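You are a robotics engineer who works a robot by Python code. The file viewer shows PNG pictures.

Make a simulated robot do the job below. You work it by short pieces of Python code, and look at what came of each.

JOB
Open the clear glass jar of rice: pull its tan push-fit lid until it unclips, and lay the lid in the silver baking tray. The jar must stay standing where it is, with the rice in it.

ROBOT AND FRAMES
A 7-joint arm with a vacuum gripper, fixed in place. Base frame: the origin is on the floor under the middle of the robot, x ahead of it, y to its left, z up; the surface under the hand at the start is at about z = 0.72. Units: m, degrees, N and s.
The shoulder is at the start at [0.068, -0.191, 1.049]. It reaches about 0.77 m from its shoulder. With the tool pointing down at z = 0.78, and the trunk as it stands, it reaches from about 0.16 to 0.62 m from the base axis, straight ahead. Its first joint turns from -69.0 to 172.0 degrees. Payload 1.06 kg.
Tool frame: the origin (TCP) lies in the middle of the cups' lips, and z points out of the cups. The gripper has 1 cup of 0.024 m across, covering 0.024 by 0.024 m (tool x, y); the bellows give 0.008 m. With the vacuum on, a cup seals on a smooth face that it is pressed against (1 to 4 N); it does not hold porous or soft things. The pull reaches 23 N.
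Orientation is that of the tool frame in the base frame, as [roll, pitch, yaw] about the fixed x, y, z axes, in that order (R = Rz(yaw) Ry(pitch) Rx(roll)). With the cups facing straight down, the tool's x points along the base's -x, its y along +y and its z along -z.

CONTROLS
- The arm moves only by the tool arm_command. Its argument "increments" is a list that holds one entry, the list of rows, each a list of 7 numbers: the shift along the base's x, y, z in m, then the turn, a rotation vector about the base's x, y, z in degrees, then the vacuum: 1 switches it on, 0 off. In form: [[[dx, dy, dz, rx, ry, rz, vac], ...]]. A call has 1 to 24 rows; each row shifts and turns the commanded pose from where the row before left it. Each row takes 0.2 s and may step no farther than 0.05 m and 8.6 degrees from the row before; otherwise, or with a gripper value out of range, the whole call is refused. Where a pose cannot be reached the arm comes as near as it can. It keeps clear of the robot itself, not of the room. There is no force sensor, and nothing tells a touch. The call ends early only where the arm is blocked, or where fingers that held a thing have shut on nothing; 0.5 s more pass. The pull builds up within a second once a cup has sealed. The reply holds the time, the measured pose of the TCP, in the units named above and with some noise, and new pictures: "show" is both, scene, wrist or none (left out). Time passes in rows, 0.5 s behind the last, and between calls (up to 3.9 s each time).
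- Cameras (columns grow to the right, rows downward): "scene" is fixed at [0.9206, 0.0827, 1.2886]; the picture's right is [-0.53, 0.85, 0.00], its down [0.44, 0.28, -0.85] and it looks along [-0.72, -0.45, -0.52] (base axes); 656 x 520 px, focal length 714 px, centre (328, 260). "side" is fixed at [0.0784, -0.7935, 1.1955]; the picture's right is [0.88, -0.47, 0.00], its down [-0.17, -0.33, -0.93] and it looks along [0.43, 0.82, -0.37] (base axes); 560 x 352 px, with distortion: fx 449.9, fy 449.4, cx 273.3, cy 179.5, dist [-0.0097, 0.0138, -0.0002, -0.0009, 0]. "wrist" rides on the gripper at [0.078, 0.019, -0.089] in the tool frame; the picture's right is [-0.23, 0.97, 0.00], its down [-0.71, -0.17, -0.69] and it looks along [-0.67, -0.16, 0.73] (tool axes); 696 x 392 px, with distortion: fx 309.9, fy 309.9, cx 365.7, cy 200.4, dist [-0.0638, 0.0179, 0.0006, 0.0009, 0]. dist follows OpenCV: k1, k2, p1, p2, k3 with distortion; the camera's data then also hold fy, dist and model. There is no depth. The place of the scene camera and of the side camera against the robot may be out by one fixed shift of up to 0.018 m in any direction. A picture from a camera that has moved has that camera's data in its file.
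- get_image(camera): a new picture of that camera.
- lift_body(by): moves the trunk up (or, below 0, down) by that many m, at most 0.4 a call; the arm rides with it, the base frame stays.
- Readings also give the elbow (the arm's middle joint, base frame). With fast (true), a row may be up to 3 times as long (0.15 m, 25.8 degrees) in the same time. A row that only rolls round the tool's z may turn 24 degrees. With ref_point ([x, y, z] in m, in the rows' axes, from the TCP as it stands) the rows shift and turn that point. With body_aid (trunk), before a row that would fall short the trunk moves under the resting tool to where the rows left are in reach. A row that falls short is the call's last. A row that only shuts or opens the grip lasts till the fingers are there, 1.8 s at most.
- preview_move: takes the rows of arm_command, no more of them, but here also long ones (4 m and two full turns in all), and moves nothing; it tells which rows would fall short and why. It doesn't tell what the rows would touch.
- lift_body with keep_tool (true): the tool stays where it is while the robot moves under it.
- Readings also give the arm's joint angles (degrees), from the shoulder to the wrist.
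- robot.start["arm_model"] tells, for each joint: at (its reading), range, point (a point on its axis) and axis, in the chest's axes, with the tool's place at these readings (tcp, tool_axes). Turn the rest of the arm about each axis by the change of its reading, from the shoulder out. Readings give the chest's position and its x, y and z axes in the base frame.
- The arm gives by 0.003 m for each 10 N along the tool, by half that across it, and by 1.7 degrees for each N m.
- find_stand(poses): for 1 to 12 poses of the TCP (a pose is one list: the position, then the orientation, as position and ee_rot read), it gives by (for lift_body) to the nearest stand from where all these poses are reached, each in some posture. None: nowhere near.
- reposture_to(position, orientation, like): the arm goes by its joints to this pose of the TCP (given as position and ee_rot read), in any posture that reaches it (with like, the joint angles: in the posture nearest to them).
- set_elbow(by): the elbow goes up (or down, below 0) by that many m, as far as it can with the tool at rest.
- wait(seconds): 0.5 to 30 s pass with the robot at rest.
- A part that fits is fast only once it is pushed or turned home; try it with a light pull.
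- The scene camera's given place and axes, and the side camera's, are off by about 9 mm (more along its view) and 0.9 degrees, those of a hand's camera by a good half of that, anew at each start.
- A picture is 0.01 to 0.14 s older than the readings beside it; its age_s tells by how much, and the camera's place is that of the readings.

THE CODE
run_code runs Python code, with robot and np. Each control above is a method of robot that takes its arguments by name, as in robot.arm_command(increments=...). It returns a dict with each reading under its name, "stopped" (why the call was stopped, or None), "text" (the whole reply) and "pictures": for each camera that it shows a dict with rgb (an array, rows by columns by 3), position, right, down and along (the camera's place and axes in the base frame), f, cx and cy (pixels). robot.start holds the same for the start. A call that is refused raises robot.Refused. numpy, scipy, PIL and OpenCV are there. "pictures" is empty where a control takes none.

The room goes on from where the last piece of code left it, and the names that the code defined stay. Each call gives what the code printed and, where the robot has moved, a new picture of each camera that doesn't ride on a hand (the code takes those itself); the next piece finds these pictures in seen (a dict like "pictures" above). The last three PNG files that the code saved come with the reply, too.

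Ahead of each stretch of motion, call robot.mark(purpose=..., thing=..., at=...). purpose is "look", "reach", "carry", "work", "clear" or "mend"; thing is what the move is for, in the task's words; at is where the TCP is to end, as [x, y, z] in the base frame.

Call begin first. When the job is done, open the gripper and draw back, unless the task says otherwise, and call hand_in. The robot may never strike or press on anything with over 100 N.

Request:
begin()

```text
The code runs in /workdir/runs/start0.
t: 0.0
position: [0.2353, -0.293, 1.0612]
ee_rot: [-180.0, 0.1, -180.0]
joint angles: [56.0, 105.0, 9.7, 125.1, -56.4, 109.7, -141.2]
elbow: [0.06, -0.4809, 1.1366]
trunk travel left (down, up): [-0.344, 0.149]
chest position: [0.0509, 0.0003, 1.0581]
chest axes: [[0.8648, 0.0002, -0.5021], [-0.0002, 1.0, 0.0], [0.5021, 0.0001, 0.8648]]
at 0 s; pictures: scene, side
```

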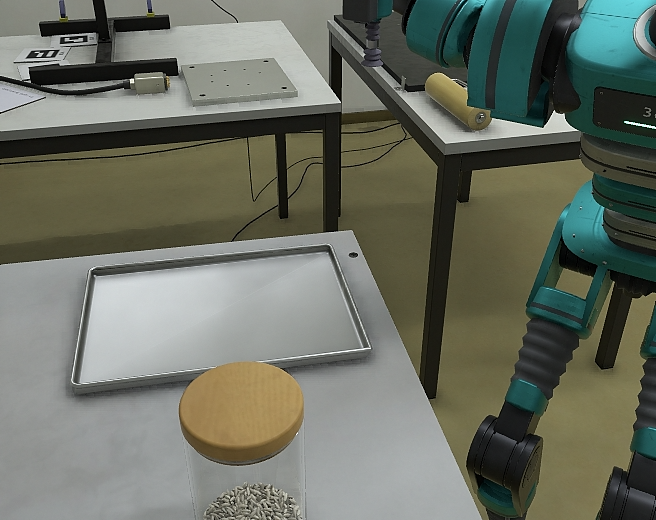

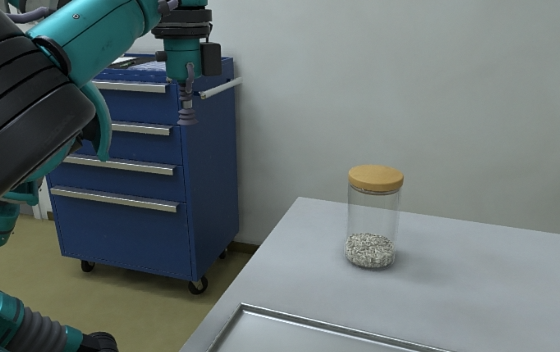

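```python
from PIL import Image
import cv2
print({k:v for k,v in robot.start.items() if k!='pictures'})
P={}
for c in ['scene','side','wrist']:
    r=robot.get_image(camera=c)
    p=r['pictures'][c]; P[c]=p
    print(c,{k:v for k,v in p.items() if k!='rgb'})
    Image.fromarray(p['rgb']).resize((p['rgb'].shape[1]*2,p['rgb'].shape[0]*2),Image.LANCZOS).save(c+'.png')
```

```text
{'stopped': None, 'text': 't: 0.0\nposition: [0.2353, -0.293, 1.0612]\nee_rot: [-180.0, 0.1, -180.0]\njoint angles: [56.0, 105.0, 9.7, 125.1, -56.4, 109.7, -141.2]\nelbow: [0.06, -0.4809, 1.1366]\ntrunk travel left (down, up): [-0.344, 0.149]\nchest position: [0.0509, 0.0003, 1.0581]\nchest axes: [[0.8648, 0.0002, -0.5021], [-0.0002, 1.0, 0.0], [0.5021, 0.0001, 0.8648]]', 't': 0.0, 'position': [0.2353, -0.293, 1.0612], 'ee_rot': [-180.0, 0.1, -180.0], 'joint angles': [56.0, 105.0, 9.7, 125.1, -56.4, 109.7, -141.2], 'elbow': [0.06, -0.4809, 1.1366], 'trunk travel left (down, up)': [-0.344, 0.149], 'chest position': [0.0509, 0.0003, 1.0581], 'chest axes': [[0.8648, 0.0002, -0.5021], [-0.0002, 1.0, 0.0], [0.5021, 0.0001, 0.8648]], 'arm_model': {'at': [55.99, 105.01, 9.67, 125.06, -56.37, 109.7, -141.17], 'range': [[-66.0, 170.0], [-23.0, 147.0], [-147.0, 147.0], [2.0, 144.0], [-164.0, 164.0], [-115.0, 115.0], [-172.0, 172.0]], 'point': [[0.02, -0.1244, 0.0], [0.02, -0.1914, 0.0], [0.0006, -0.2788, 0.0131], [-0.0328, -0.4815, 0.0698], [0.0104, -0.4509, 0.147], [0.0662, -0.2928, 0.2532], [0.0938, -0.2928, 0.2056]], 'axis': [[0.0, -1.0, 0.0], [-0.5594, 0.0, -0.8289], [-0.2147, -0.9659, 0.1449], [-0.8832, 0.2553, 0.3933], [0.4646, 0.5905, 0.6599], [-0.5422, 0.7789, -0.3152], [0.5025, 0.0, -0.8646]], 'slides': [False, False, False, False, False, False, False], 'tcp': [0.1582, -0.2928, 0.095], 'tool_axes':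 [[-0.8646, -0.0001, -0.5025], [-0.0001, 1.0, 0.0], [0.5025, 0.0, -0.8646]]}}
scene {'position': array([0.9206, 0.0827, 1.2886]), 'right': array([-0.5301,  0.848 ,  0.    ]), 'down': array([ 0.4442,  0.2777, -0.8518]), 'along': array([-0.7223, -0.4515, -0.5239]), 'f': 714.3, 'cx': 328.0, 'cy': 260.0, 'age_s': 0.1}
side {'position': array([ 0.0784, -0.7935,  1.1955]), 'right': array([ 0.8843, -0.4669,  0.    ]), 'down': array([-0.1748, -0.3311, -0.9273]), 'along': array([ 0.433 ,  0.82  , -0.3744]), 'f': 449.9, 'cx': 273.3, 'cy': 179.5, 'fy': 449.4, 'dist': array([-0.0097,  0.0138, -0.0002, -0.0009,  0.    ]), 'model': 'radial', 'age_s': 0.06}
wrist {'position': array([ 0.1571, -0.2732,  1.1511]), 'right': array([2.347e-01, 9.721e-01, 3.000e-04]), 'down': array([ 0.7072, -0.171 ,  0.6861]), 'along': array([ 0.6669, -0.1607, -0.7276]), 'f': 309.9, 'cx': 365.7, 'cy': 200.4, 'fy': 309.9, 'dist': array([-0.0638,  0.0179,  0.0006,  0.0009,  0.    ]), 'model': 'radial', 'age_s': 0.034}
at 0 s; pictures: scene.png, side.png, wrist.png
```

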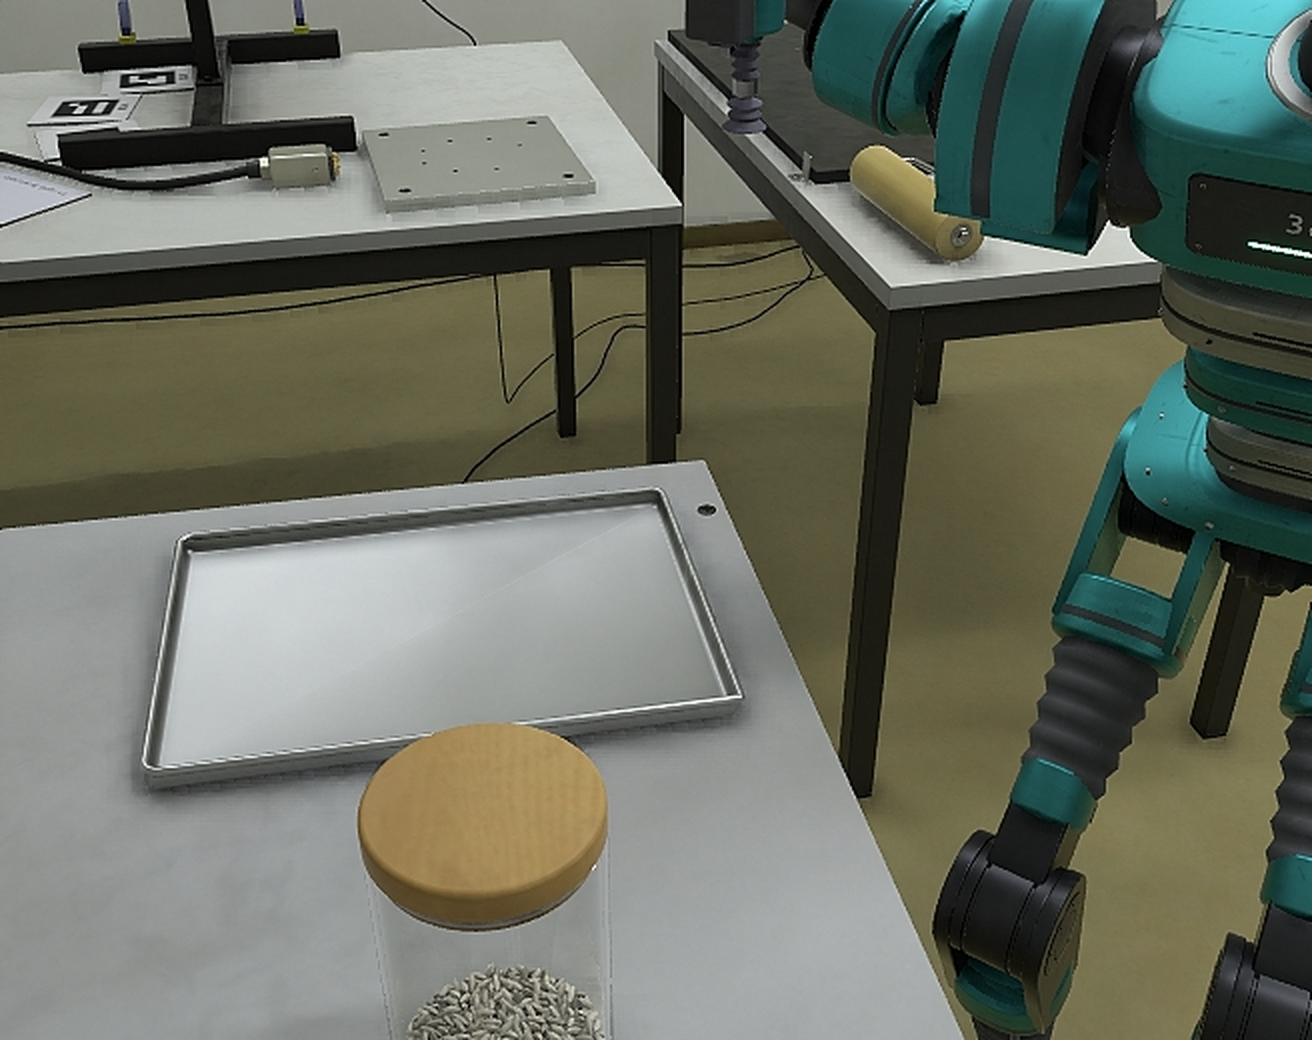

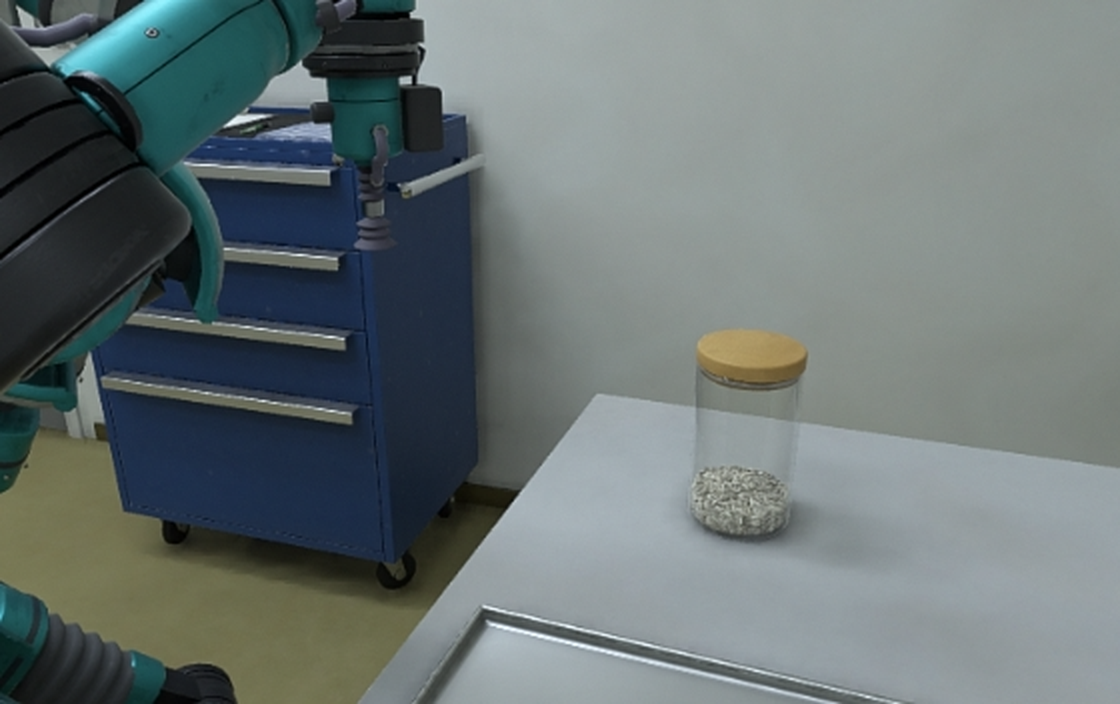

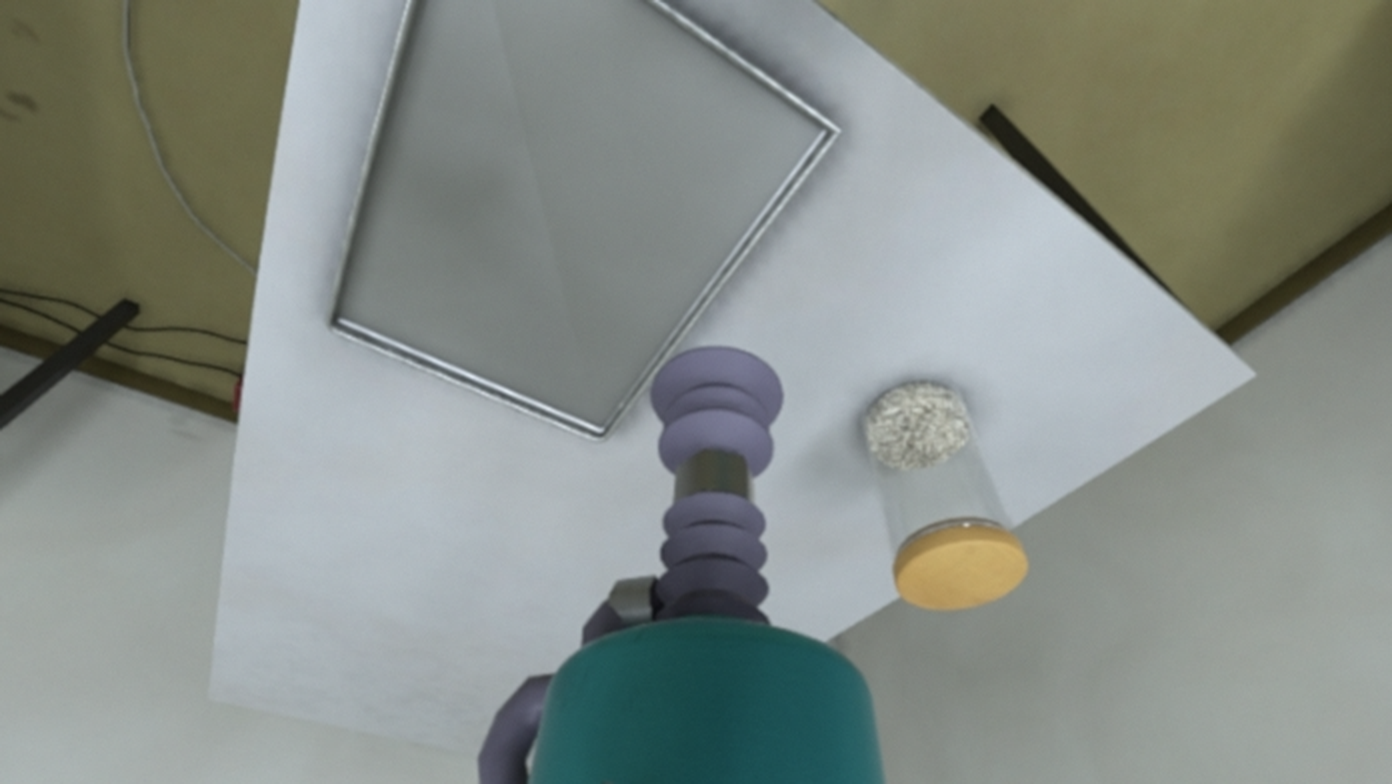

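```python
def K(p): return np.array([[p['f'],0,p['cx']],[0,p.get('fy',p['f']),p['cy']],[0,0,1.]])
def Rm(p): return np.array([p['right'],p['down'],p['along']])
def ray(p,u,v):
    d=p.get('dist',np.zeros(5))
    x=cv2.undistortPoints(np.array([[[u,v]]],float),K(p),np.array(d,float))[0,0]
    r=Rm(p).T@np.array([x[0],x[1],1]); return np.array(p['position']),r/np.linalg.norm(r)
def proj(p,X):
    X=np.atleast_2d(X).astype(float)
    c=(X-p['position'])@Rm(p).T
    o,_=cv2.projectPoints(c,np.zeros(3),np.zeros(3),K(p),np.array(p.get('dist',np.zeros(5)),float))
    return o[:,0]
def tri(obs):
    A=np.zeros((3,3));b=np.zeros(3);rs=[ray(*o) for o in obs]
    for o,d in rs:
        M=np.eye(3)-np.outer(d,d);A+=M;b+=M@o
    X=np.linalg.solve(A,b)
    return X,[round(float(np.linalg.norm(np.cross(X-o,d))),4) for o,d in rs]
def onz(p,u,v,z):
    o,d=ray(p,u,v);return o+d*(z-o[2])/d[2]
S,D,W=P['scene'],P['side'],P['wrist']
tcp=np.array(robot.start['position'])
for c in P: print(c,proj(P[c],tcp))
print('cup',tri([(S,372,64),(D,187.5,122.5)]))
print('lid',tri([(S,241.5,404),(D,376,174.5),(W,481,285)]))
print('lid',tri([(S,241.5,404),(D,376,174.5)]))
print('tray c1',tri([(S,371,348),(D,241.5,303.5),(W,420,65)]))
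print('tray c2',tri([(S,71.5,385),(W,301,220)]))
print('tray c3',tri([(S,89,268),(W,165,163)]))
print('table corner',tri([(D,298.5,196.5),(W,628,187)]))
print('jar bottom',tri([(D,370,254),(W,459,212)]))
for uv in [(371,348),(71.5,385),(89,268),(331,244)]: print(onz(S,*uv,0.735))
def crop(p,x0,y0,x1,y1,s,name):
    Image.fromarray(p['rgb'][y0:y1,x0:x1]).resize(((x1-x0)*s,(y1-y0)*s),Image.BICUBIC).save(name)
crop(S,160,345,330,520,6,'a.png');crop(D,330,155,420,280,8,'b.png');crop(W,420,180,530,315,8,'c.png')
```

```text
scene [[368.72408695  64.01404026]]
side [[192.48789814 121.17664021]]
wrist [[363.33655237 192.72275721]]
cup (array([ 0.22957012, -0.29195702,  1.06000091]), [0.0001, 0.0001])
lid (array([ 0.60293273, -0.19936774,  0.89685378]), [0.0029, 0.0032, 0.0017])
lid (array([ 0.60159473, -0.20048429,  0.89560046]), [0.0028, 0.0028])
tray c1 (array([ 0.31267124, -0.23825341,  0.73912345]), [0.0028, 0.0025, 0.0021])
tray c2 (array([ 0.55128916, -0.49501169,  0.74209703]), [0.0023, 0.0023])
tray c3 (array([ 0.36853584, -0.66650374,  0.7436111 ]), [0.0007, 0.0007])
table corner (array([0.6435498 , 0.13292822, 0.7107846 ]), [0.0012, 0.0012])
jar bottom (array([ 0.6155461 , -0.19643491,  0.7241059 ]), [0.0046, 0.0046])
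[ 0.30480547 -0.2397195   0.735     ]
[ 0.54695119 -0.49924145  0.735     ]
[ 0.36023652 -0.67709378  0.735     ]
[ 0.1151525  -0.41534345  0.735     ]
at 0 s; pictures: a.png, b.png, c.png
```

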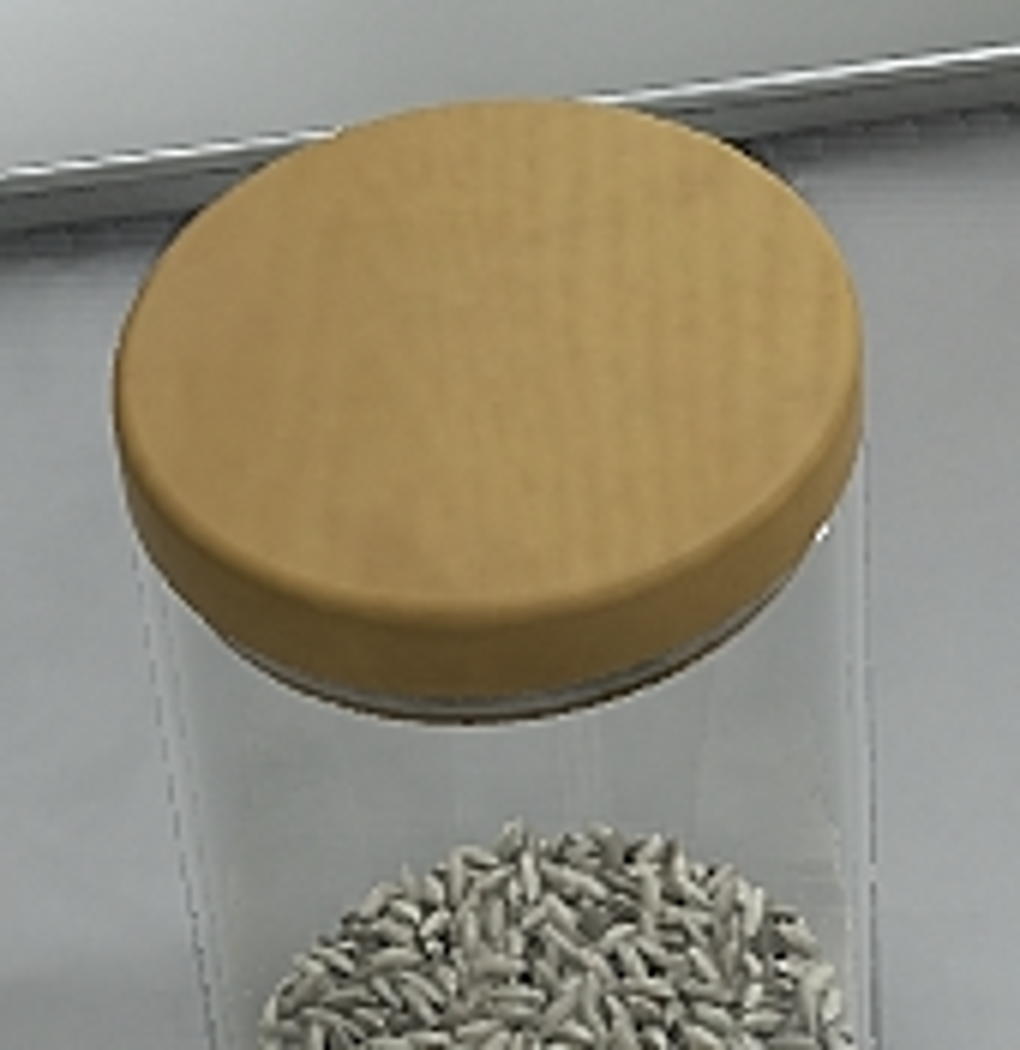

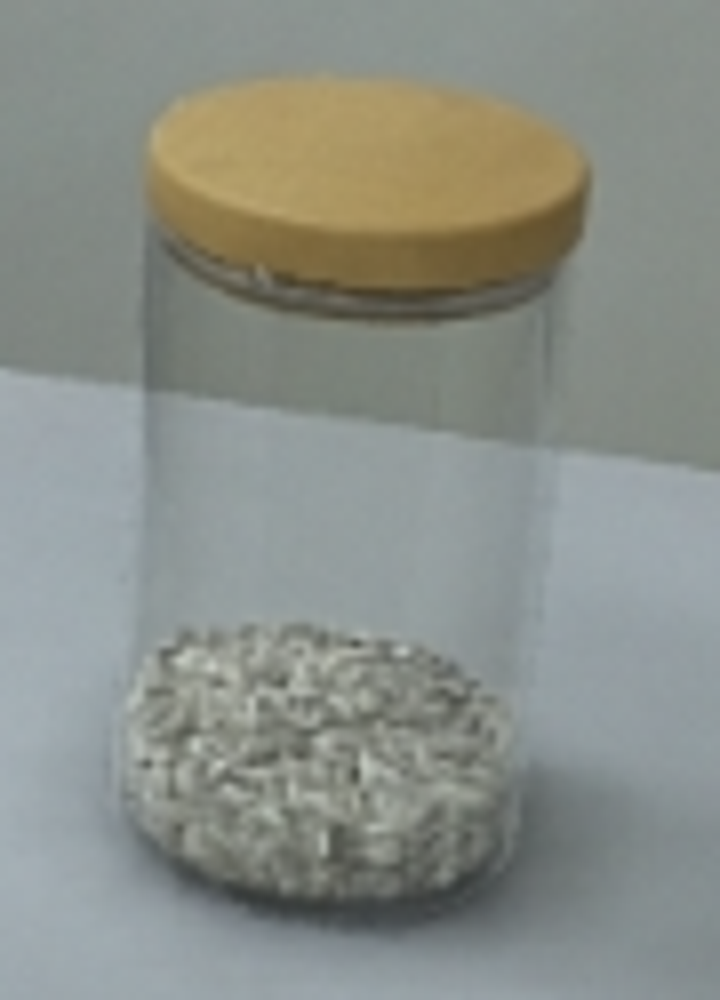

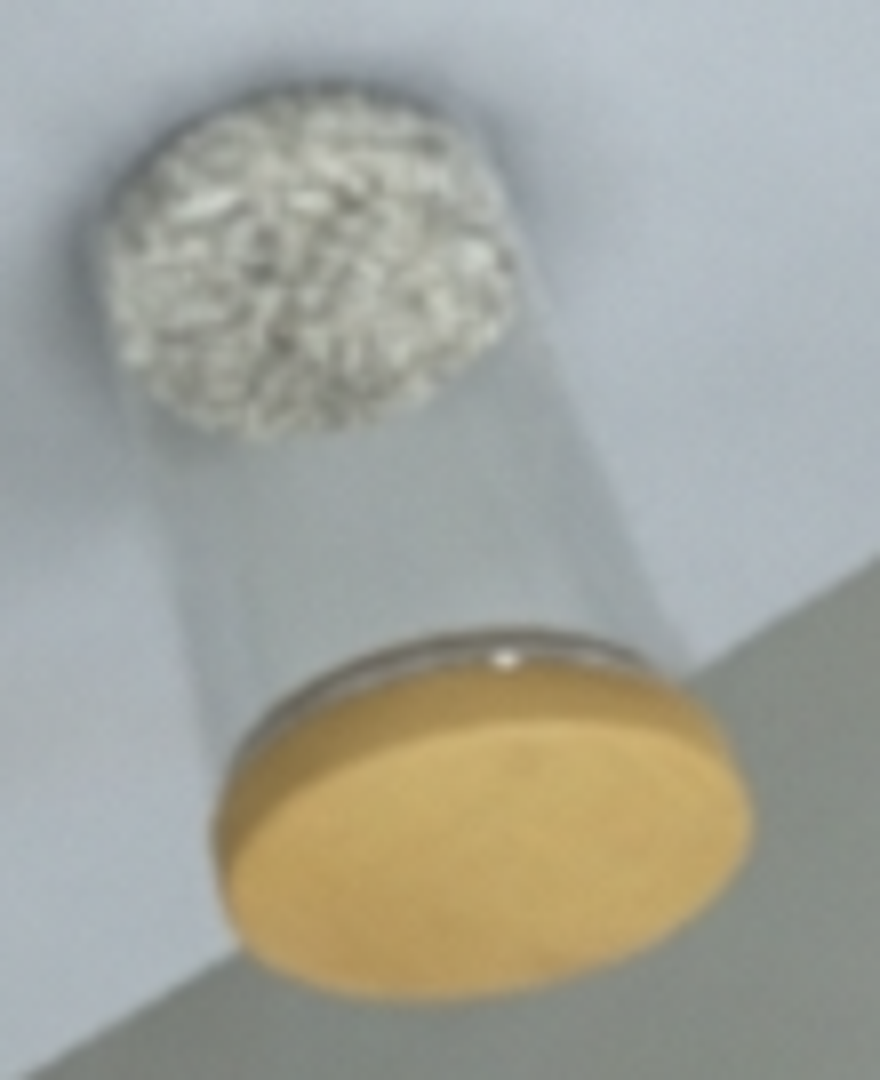

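```python
a=np.array([0.603,-0.2,0.94])
rows=[list(a-tcp)+[0,0,0,0],[0,0,-0.05,0,0,0,1],[0,0,0.08,0,0,0,1],[-0.245,-0.25,-0.1,0,0,0,1],[0,0,-0.12,0,0,0,1]]
print(robot.preview_move(increments=[rows])['text'])
print(robot.find_stand(poses=[[0.605,-0.2,0.89,180,0,180],[0.605,-0.2,0.97,180,0,180],[0.35,-0.45,0.75,180,0,180]])['text'])
```

```text
would fall short: row 1, 2, 3, 4, 5 (row 1: joint 2 at its end (1 is at the shoulder); short by 0.025 m and 0.0 degrees; another posture of the arm reaches the last pose; with body_aid the robot looks for a place from which the rows are in reach)
by: 0.0
at 0 s; pictures: scene, side
```

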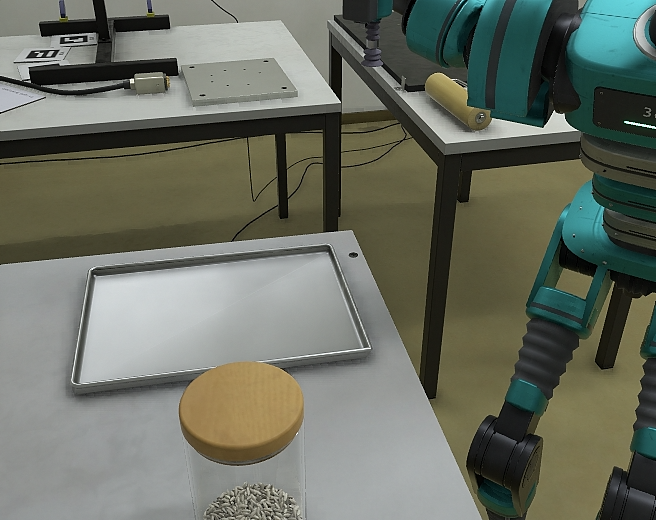

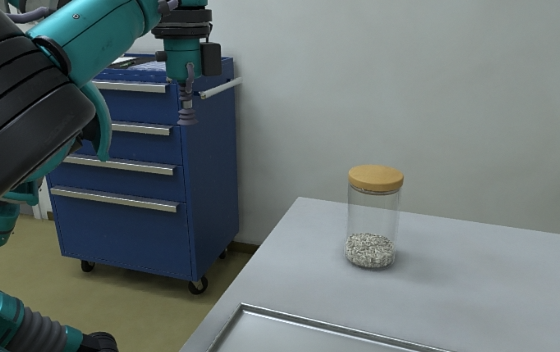

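```python
from scipy.spatial.transform import Rotation as Rot
from scipy.optimize import least_squares
am=robot.start['arm_model']
q0=np.array(am['at']);rng=np.array(am['range'])
Cp=np.array(robot.start['chest position']);Ca=np.array(robot.start['chest axes'])
def fk(q,Cp=Cp,Ca=Ca):
    R=np.eye(3);t=np.zeros(3);pts=[]
    for i in range(7):
        ax=np.array(am['axis'][i]);ax=ax/np.linalg.norm(ax);p=np.array(am['point'][i])
        pts.append(Cp+Ca.T@(R@p+t))
        Ri=Rot.from_rotvec(ax*np.radians(q[i]-q0[i])).as_matrix()
        t=R@(p-Ri@p)+t;R=R@Ri
    return Cp+Ca.T@(R@np.array(am['tcp'])+t),Ca.T@R@np.array(am['tool_axes']).T,np.array(pts)
np.set_printoptions(precision=4,suppress=True,linewidth=150)
print(fk(q0))
Rd=np.diag([-1.,1,-1])
def ik(X,R,qi,j=None,val=None):
    def f(q):
        p,Rq,_=fk(q)
        e=list((p-X)*1000)+list(Rot.from_matrix(Rq@R.T).as_rotvec()*300)+list((q-qi)*0.001)
        if j is not None:e.append((q[j]-val)*1)
        return e
    s=least_squares(f,np.clip(qi,rng[:,0]+.1,rng[:,1]-.1),bounds=(rng[:,0],rng[:,1]))
    return s.x,s.cost
for z in [0.89,0.95]:
  for v in [-90,-60,-30,0,30,60,90]:
    q,c=ik(np.array([0.605,-0.2,z]),Rd,q0,2,v);print(z,v,q.round(0),round(c,2),fk(q)[2][3])
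def pv(rows):
    return robot.preview_move(increments=[[list(map(float,r)) for r in rows]])['text']
for x in [0.5,0.54,0.57,0.603]:
  for z in [0.9,0.92,0.95]:
    print(x,z,pv([list(np.array([x,-0.2,z])-tcp)+[0,0,0,0]]))
for yaw in [-60,-30,30,60]:
    print(yaw,pv([list(a-tcp)+[0,0,yaw,0]]))
```

```text
(array([ 0.2355, -0.2925,  1.0608]), array([[-1.    , -0.0003,  0.0004],
       [-0.0003,  1.    ,  0.    ],
       [-0.0004,  0.0001, -1.    ]]), array([[ 0.0682, -0.1241,  1.0481],
       [ 0.0682, -0.1911,  1.0481],
       [ 0.0581, -0.2785,  1.0691],
       [ 0.0577, -0.4812,  1.1349],
       [ 0.1338, -0.4506,  1.18  ],
       [ 0.2353, -0.2925,  1.2438],
       [ 0.2353, -0.2925,  1.1888]]))
0.89 -90 [ -28.  147.   29.   71.  -42.   60. -169.] 9015.19 [ 0.302  -0.3438  1.1657]
0.89 -60 [ -30.  147.   33.   68.  -46.   62. -167.] 5844.64 [ 0.3069 -0.3422  1.1576]
0.89 -30 [ -33.  147.   38.   66.  -50.   66. -166.] 3432.35 [ 0.3123 -0.3404  1.1477]
0.89 0 [ -36.  147.   45.   63.  -55.   70. -164.] 1743.65 [ 0.3184 -0.3383  1.1351]
0.89 30 [ -41.  147.   54.   59.  -62.   75. -162.] 718.76 [ 0.3251 -0.3358  1.1179]
0.89 60 [ -48.  147.   69.   55.  -73.   82. -161.] 244.36 [ 0.3322 -0.3329  1.0933]
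0.89 90 [ -57.  147.   90.   53.  -89.   91. -160.] 129.62 [ 0.3366 -0.3312  1.0602]
0.95 -90 [ -22.  147.   29.   70.  -42.   66. -170.] 9243.76 [ 0.2891 -0.3435  1.1887]
0.95 -60 [ -24.  147.   34.   67.  -45.   69. -168.] 6049.8 [ 0.2949 -0.342   1.181 ]
0.95 -30 [ -27.  147.   39.   65.  -49.   72. -166.] 3613.32 [ 0.3013 -0.3402  1.1716]
0.95 0 [ -31.  147.   46.   62.  -54.   76. -164.] 1898.82 [ 0.3086 -0.3381  1.1595]
0.95 30 [ -35.  147.   55.   58.  -61.   81. -163.] 845.71 [ 0.3171 -0.3356  1.1431]
0.95 60 [ -42.  147.   69.   54.  -71.   88. -161.] 343.14 [ 0.3263 -0.3328  1.1198]
0.95 90 [ -51.  147.   90.   52.  -87.   96. -161.] 216.97 [ 0.3337 -0.3312  1.0893]
0.5 0.9 every row is in reach
0.5 0.92 every row is in reach
0.5 0.95 every row is in reach
0.54 0.9 every row is in reach
0.54 0.92 every row is in reach
0.54 0.95 every row is in reach
0.57 0.9 every row is in reach
0.57 0.92 every row is in reach
0.57 0.95 every row is in reach
0.603 0.9 would fall short: row 1 (row 1: joint 2 at its end (1 is at the shoulder); short by 0.021 m and 0.0 degrees; another posture of the arm reaches the last pose; with body_aid the robot looks for a place from which the rows are in reach)
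0.603 0.92 would fall short: row 1 (row 1: joint 2 at its end (1 is at the shoulder); short by 0.023 m and 0.0 degrees; another posture of the arm reaches the last pose; with body_aid the robot looks for a place from which the rows are in reach)
0.603 0.95 would fall short: row 1 (row 1: joint 2 at its end (1 is at the shoulder); short by 0.028 m and 0.0 degrees; another posture of the arm reaches the last pose; with body_aid the robot looks for a place from which the rows are in reach)
-60 would fall short: row 1 (row 1: joint 2 at its end (1 is at the shoulder); short by 0.025 m and 3.0 degrees; another posture of the arm reaches the last pose; with body_aid the robot looks for a place from which the rows are in reach)
-30 would fall short: row 1 (row 1: joint 2 at its end (1 is at the shoulder); short by 0.025 m and 1.0 degrees; another posture of the arm reaches the last pose; with body_aid the robot looks for a place from which the rows are in reach)
30 would fall short: row 1 (row 1: joint 7 at its end (1 is at the shoulder); short by 0.095 m and 7.0 degrees; another posture of the arm reaches the last pose; with body_aid the robot looks for a place from which the rows are in reach)
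60 would fall short: row 1 (row 1: joint 6, 7 at its end (1 is at the shoulder); short by 0.184 m and 27.0 degrees; another posture of the arm reaches the last pose; with body_aid the robot looks for a place from which the rows are in reach)
at 0 s; pictures: scene, side
```

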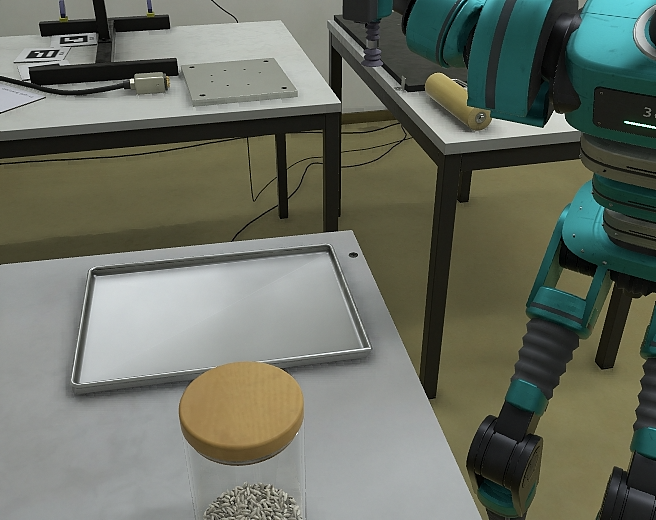

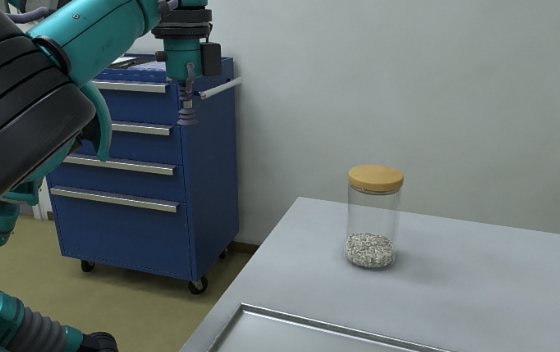

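```python
rs=np.random.default_rng(0);sols=[]
X=np.array([0.6,-0.2,0.96])
for i in range(80):
    qi=rs.uniform(rng[:,0],rng[:,1]);q,c=ik(X,Rd,qi)
    if c<0.5:sols.append(q)
def pathinfo(q,show=False):
    out=[]
    for s in np.linspace(0,1,21):
        p,R,pts=fk(q0+(q-q0)*s);out.append(list(p)+[np.degrees(np.arccos(-R[2,2]))]+list(pts[3]))
    out=np.array(out)
    if show:print(out)
    u=(out[-1,:3]-out[0,:3]);u/=np.linalg.norm(u)
    dev=np.linalg.norm(np.cross(out[:,:3]-out[0,:3],u),axis=1).max()
    return round(dev,3),round(out[:,2].min(),3),round(out[:,3].max()),round(np.linalg.norm(np.diff(out[:,:3],axis=0),axis=1).sum(),3)
for q in sorted(sols,key=lambda q:np.abs(q-q0).sum()):print(q.round(0),fk(q)[2][3],pathinfo(q))
for x in [0.62,0.64,0.66,0.7,0.75]:
    print(x,robot.find_stand(poses=[[x,-0.2,0.89,180,0,180],[x,-0.2,0.96,180,0,180]])['text'])
```

```text
code5:10: RuntimeWarning: invalid value encountered in arccos
  p,R,pts=fk(q0+(q-q0)*s);out.append(list(p)+[np.degrees(np.arccos(-R[2,2]))]+list(pts[3]))
Traceback (most recent call last):
  File "code5", line 16, in <module>
    for q in sorted(sols,key=lambda q:np.abs(q-q0).sum()):print(q.round(0),fk(q)[2][3],pathinfo(q))
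                                                                                       ~~~~~~~~^^^
  File "code5", line 15, in pathinfo
    return round(dev,3),round(out[:,2].min(),3),round(out[:,3].max()),round(np.linalg.norm(np.diff(out[:,:3],axis=0),axis=1).sum(),3)
                                                ~~~~~^^^^^^^^^^^^^^^^
ValueError: cannot convert float NaN to integer
at 0 s; pictures: none, as the robot has not moved
```

```python
def pathinfo(q,show=False):
    out=[]
    for s in np.linspace(0,1,21):
        p,R,pts=fk(q0+(q-q0)*s);out.append(list(p)+[np.degrees(np.arccos(np.clip(-R[2,2],-1,1)))]+list(pts[3]))
    out=np.array(out)
    if show:print(out)
    u=(out[-1,:3]-out[0,:3]);u/=np.linalg.norm(u)
    dev=np.linalg.norm(np.cross(out[:,:3]-out[0,:3],u),axis=1).max()
    return np.array([dev,out[:,2].min(),out[:,3].max(),np.linalg.norm(np.diff(out[:,:3],axis=0),axis=1).sum()])
for q in sorted(sols,key=lambda q:np.abs(q-q0).sum()):print(q.round(0),fk(q)[2][3],pathinfo(q))
for x in [0.62,0.64,0.66,0.7,0.75]:
    print(x,robot.find_stand(poses=[[x,-0.2,0.89,180,0,180],[x,-0.2,0.96,180,0,180]])['text'])
```

```text
[ 120.   26.  -61.   44. -111.  109. -165.] [ 0.3509 -0.2995  1.0607] [ 0.0923  0.9506 25.399   0.4484]
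[ 115.   23.  -45.   46. -126.  115. -168.] [ 0.3542 -0.291   1.0407] [ 0.1084  0.9549 23.1887  0.4655]
[ 128.   28.  -84.   43.  -92.  101. -164.] [ 0.346  -0.3051  1.0888] [ 0.0703  0.942  30.0962  0.4341]
[ 130.   28.  -90.   43.  -87.   99. -164.] [ 0.3447 -0.3055  1.0963] [ 0.0647  0.9393 31.6115  0.4329]
[ 132.   28.  -96.   44.  -82.   97. -164.] [ 0.3434 -0.3054  1.1034] [ 0.0595  0.9365 33.1103  0.4329]
[ 141.   26. -121.   45.  -62.   89. -166.] [ 0.3376 -0.2998  1.1345] [ 0.063   0.9223 40.5639  0.4463]
[ 146.   23. -134.   46.  -50.   84. -168.] [ 0.3342 -0.2924  1.1521] [ 0.0841  0.913  45.4044  0.4637]
[ 150.   21. -147.   48.  -39.   80. -171.] [ 0.331  -0.2823  1.1683] [ 0.107   0.9032 50.3511  0.4869]
[ 115.  -21.   45.   46.  -54. -115.  -14.] [ 0.3574 -0.1008  1.0406] [  0.4616   0.9541 157.4358   1.4871]
[ 118.  -23.   55.   45.  -63. -112.  -16.] [ 0.3555 -0.0949  1.053 ] [  0.4661   0.952  159.3655   1.5397]
[ 114.   26.  -59.   72.   75. -115.   41.] [ 0.3498 -0.3019  1.0322] [  0.3337   0.96   125.0202   1.0233]
[ 114.   26.  -59.   72.   75. -115.   41.] [ 0.3498 -0.3019  1.0322] [  0.3337   0.96   125.0202   1.0233]
[ 114.   26.  -59.   72.   75. -115.   41.] [ 0.3498 -0.3019  1.0322] [  0.3337   0.96   125.0202   1.0233]
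[ 114.   26.  -59.   72.   75. -115.   41.] [ 0.3498 -0.3019  1.0322] [  0.3337   0.96   125.0202   1.0233]
[ 114.   26.  -59.   72.   75. -115.   41.] [ 0.3498 -0.3019  1.0322] [  0.3337   0.96   125.0202   1.0233]
[ 114.   26.  -59.   72.   75. -115.   41.] [ 0.3498 -0.3019  1.0322] [  0.3337   0.96   125.0202   1.0233]
[ 114.   26.  -59.   72.   75. -115.   41.] [ 0.3498 -0.3019  1.0322] [  0.3337   0.96   125.0202   1.0233]
[ 143.  -23.  126.   46. -124.  -87.  -15.] [ 0.3393 -0.0944  1.1429] [  0.4811   0.8883 169.3961   1.9333]
[ 143.  -23.  126.   46. -124.  -87.  -15.] [ 0.3393 -0.0944  1.1429] [  0.4811   0.8883 169.3961   1.9333]
[148. -23. 122.  70.  59.  82. 142.] [ 0.3292 -0.0957  1.1688] [ 0.291   0.886  94.9128  1.3776]
[148. -23. 122.  70.  59.  82. 142.] [ 0.3292 -0.0957  1.1688] [ 0.291   0.886  94.9128  1.3776]
[148. -23. 122.  70.  59.  82. 142.] [ 0.3292 -0.0957  1.1688] [ 0.291   0.886  94.9128  1.3776]
[ 122.   30.  -75.   73.   87. -106.   43.] [ 0.3434 -0.3167  1.0661] [  0.3167   0.96   122.308    0.9807]
[157. -11. 147.  66.  34.  72. 154.] [ 0.3223 -0.1503  1.2081] [  0.3189   0.8405 107.6933   1.5259]
[ 149.  -19.  147.   48. -142.  -80.  -10.] [ 0.3336 -0.1096  1.1696] [  0.4861   0.8453 166.0673   2.0505]
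[ 149.  -19.  147.   48. -142.  -80.  -10.] [ 0.3336 -0.1096  1.1696] [  0.4861   0.8453 166.0672   2.0505]
[ 129.   31.  -87.   73.   95. -100.   43.] [ 0.3384 -0.3205  1.0937] [  0.303    0.96   120.8232   0.9517]
[135.  30. -97.  72. 102. -95.  42.] [ 0.3348 -0.319   1.1143] [  0.2923   0.9591 120.0577   0.9333]
[ 140.   29. -106.   72.  108.  -90.   40.] [ 0.3312 -0.3137  1.1353] [  0.2805   0.9564 119.5626   0.9181]
[ 146.   27. -117.   71.  116.  -84.   38.] [ 0.3275 -0.3028  1.158 ] [  0.2688   0.9521 119.3516   0.9076]
0.62 by: 0.0
0.64 by: None
0.66 by: None
0.7 by: None
0.75 by: None
at 0 s; pictures: scene, side
```

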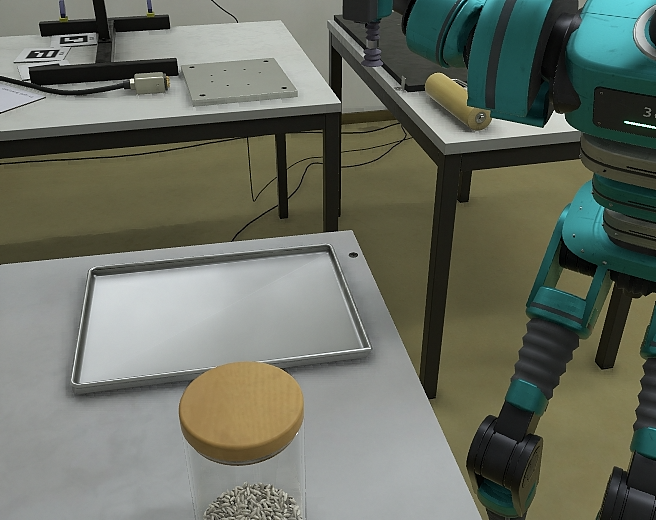

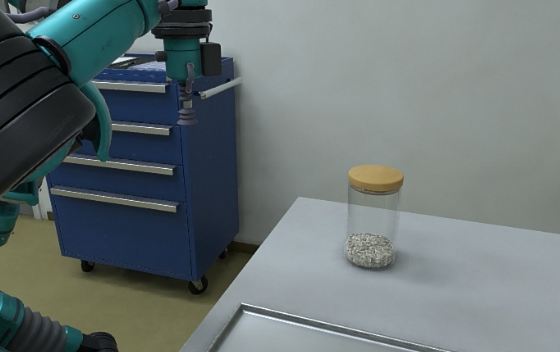

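```python
Rg=Rot.from_euler('xyz',[180,0,155],degrees=True).as_matrix()
X=np.array([0.602,-0.2,0.96])
qg,c=ik(X,Rg,np.array([124,27,-72,44,-101,105,-141.]),2,-68);print(qg,c);info=pathinfo(qg,True);print(info)
assert c<0.5 and info[1]>0.94
robot.mark(purpose='reach',thing='tan lid of the rice jar',at=[0.604,-0.2,0.897])
r=robot.reposture_to(position=X.tolist(),orientation=[180,0,155],like=qg.tolist());print(r['text'])
def snap(s=2):
    Q={}
    for c in ['scene','side','wrist']:
        g=robot.get_image(camera=c);p=g['pictures'][c];Q[c]=p
    p=Q['wrist'];Image.fromarray(p['rgb']).resize((p['rgb'].shape[1]*s,p['rgb'].shape[0]*s),Image.LANCZOS).save('wrist.png')
    return Q
P1=snap();r1=r
```

```text
[ 122.3363   26.0472  -68.       42.88   -105.9177  106.8918 -140.1563] 2.470264996376256e-05
[[ 0.2355 -0.2925  1.0608  0.      0.0577 -0.4812  1.1349]
 [ 0.2548 -0.303   1.0601  4.8749  0.0637 -0.4866  1.115 ]
 [ 0.2744 -0.3133  1.0575  9.3101  0.0719 -0.4903  1.0958]
 [ 0.2944 -0.3227  1.053  13.282   0.0824 -0.4923  1.0776]
 [ 0.3149 -0.3306  1.0468 16.774   0.0949 -0.4927  1.0606]
 [ 0.336  -0.3364  1.039  19.7699  0.1092 -0.4913  1.0453]
 [ 0.3575 -0.3397  1.0299 22.2552  0.1252 -0.4883  1.0317]
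 [ 0.3793 -0.3404  1.02   24.2169  0.1424 -0.4835  1.0201]
 [ 0.4014 -0.3381  1.0096 25.6435  0.1607 -0.4772  1.0106]
 [ 0.4233 -0.333   0.9991 26.5249  0.1798 -0.4693  1.0035]
 [ 0.4448 -0.3252  0.9888 26.8527  0.1993 -0.4598  0.9987]
 [ 0.4657 -0.315   0.9792 26.6206  0.2188 -0.4489  0.9964]
 [ 0.4856 -0.3029  0.9704 25.8247  0.2382 -0.4366  0.9964]
 [ 0.5045 -0.2893  0.9628 24.4642  0.257  -0.423   0.9989]
 [ 0.5221 -0.2748  0.9565 22.5424  0.2749 -0.4082  1.0036]
 [ 0.5385 -0.26    0.9518 20.0668  0.2917 -0.3922  1.0104]
 [ 0.5535 -0.2456  0.9488 17.0496  0.3071 -0.3753  1.0192]
 [ 0.5673 -0.2319  0.9478 13.5084  0.3208 -0.3574  1.0298]
 [ 0.5799 -0.2196  0.9492  9.4653  0.3327 -0.3388  1.0419]
 [ 0.5914 -0.2088  0.9531  4.9466  0.3426 -0.3195  1.0553]
 [ 0.602  -0.2     0.96    0.      0.3503 -0.2996  1.0697]]
[ 0.0866  0.9478 26.8527  0.4455]
t: 2.7
position: [0.6016, -0.2005, 0.9604]
ee_rot: [179.8, 0.0, 155.0]
joint angles: [121.9, 25.9, -66.9, 42.9, -106.8, 107.2, -140.2]
elbow: [0.3495, -0.3008, 1.0686]
trunk travel left (down, up): [-0.344, 0.149]
chest position: [0.0509, 0.0003, 1.0582]
chest axes: [[0.8648, 0.0, -0.5021], [0.0, 1.0, 0.0], [0.5021, 0.0, 0.8648]]
at 3 s; pictures: scene, side, wrist.png
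```

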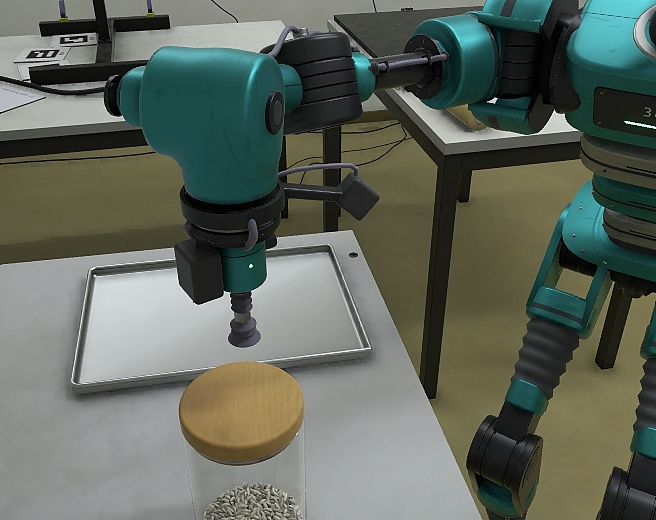

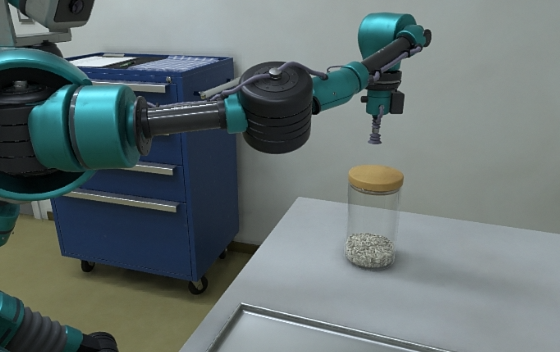

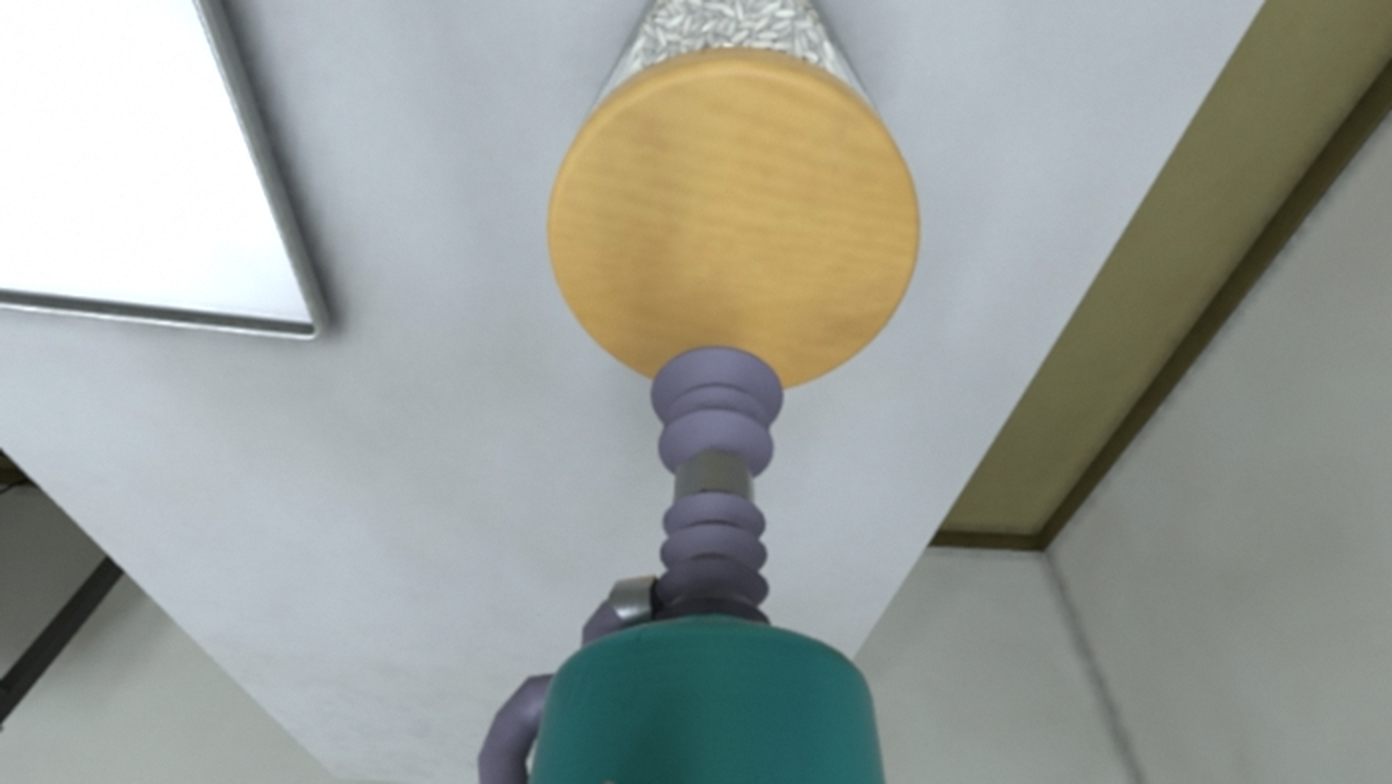

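```python
t1=np.array(r1['position'])
for c in P1: print(c,proj(P1[c],t1))
crop(P1['scene'],170,290,320,470,6,'a.png');crop(P1['side'],340,110,415,205,12,'b.png')
print({k:v for k,v in P1['wrist'].items() if k!='rgb'})
```

```text
scene [[232.2813 339.7745]]
side [[377.5565 140.367 ]]
wrist [[363.2185 194.0668]]
{'position': array([ 0.5391, -0.1496,  1.0497]), 'right': array([0.6239, 0.7815, 0.002 ]), 'down': array([ 0.5685, -0.4556,  0.6851]), 'along': array([ 0.5363, -0.4263, -0.7285]), 'f': 309.9, 'cx': 365.7, 'cy': 200.4, 'fy': 309.9, 'dist': array([-0.0638,  0.0179,  0.0006,  0.0009,  0.    ]), 'model': 'radial', 'age_s': 0.036}
at 3 s; pictures: a.png, b.png
```

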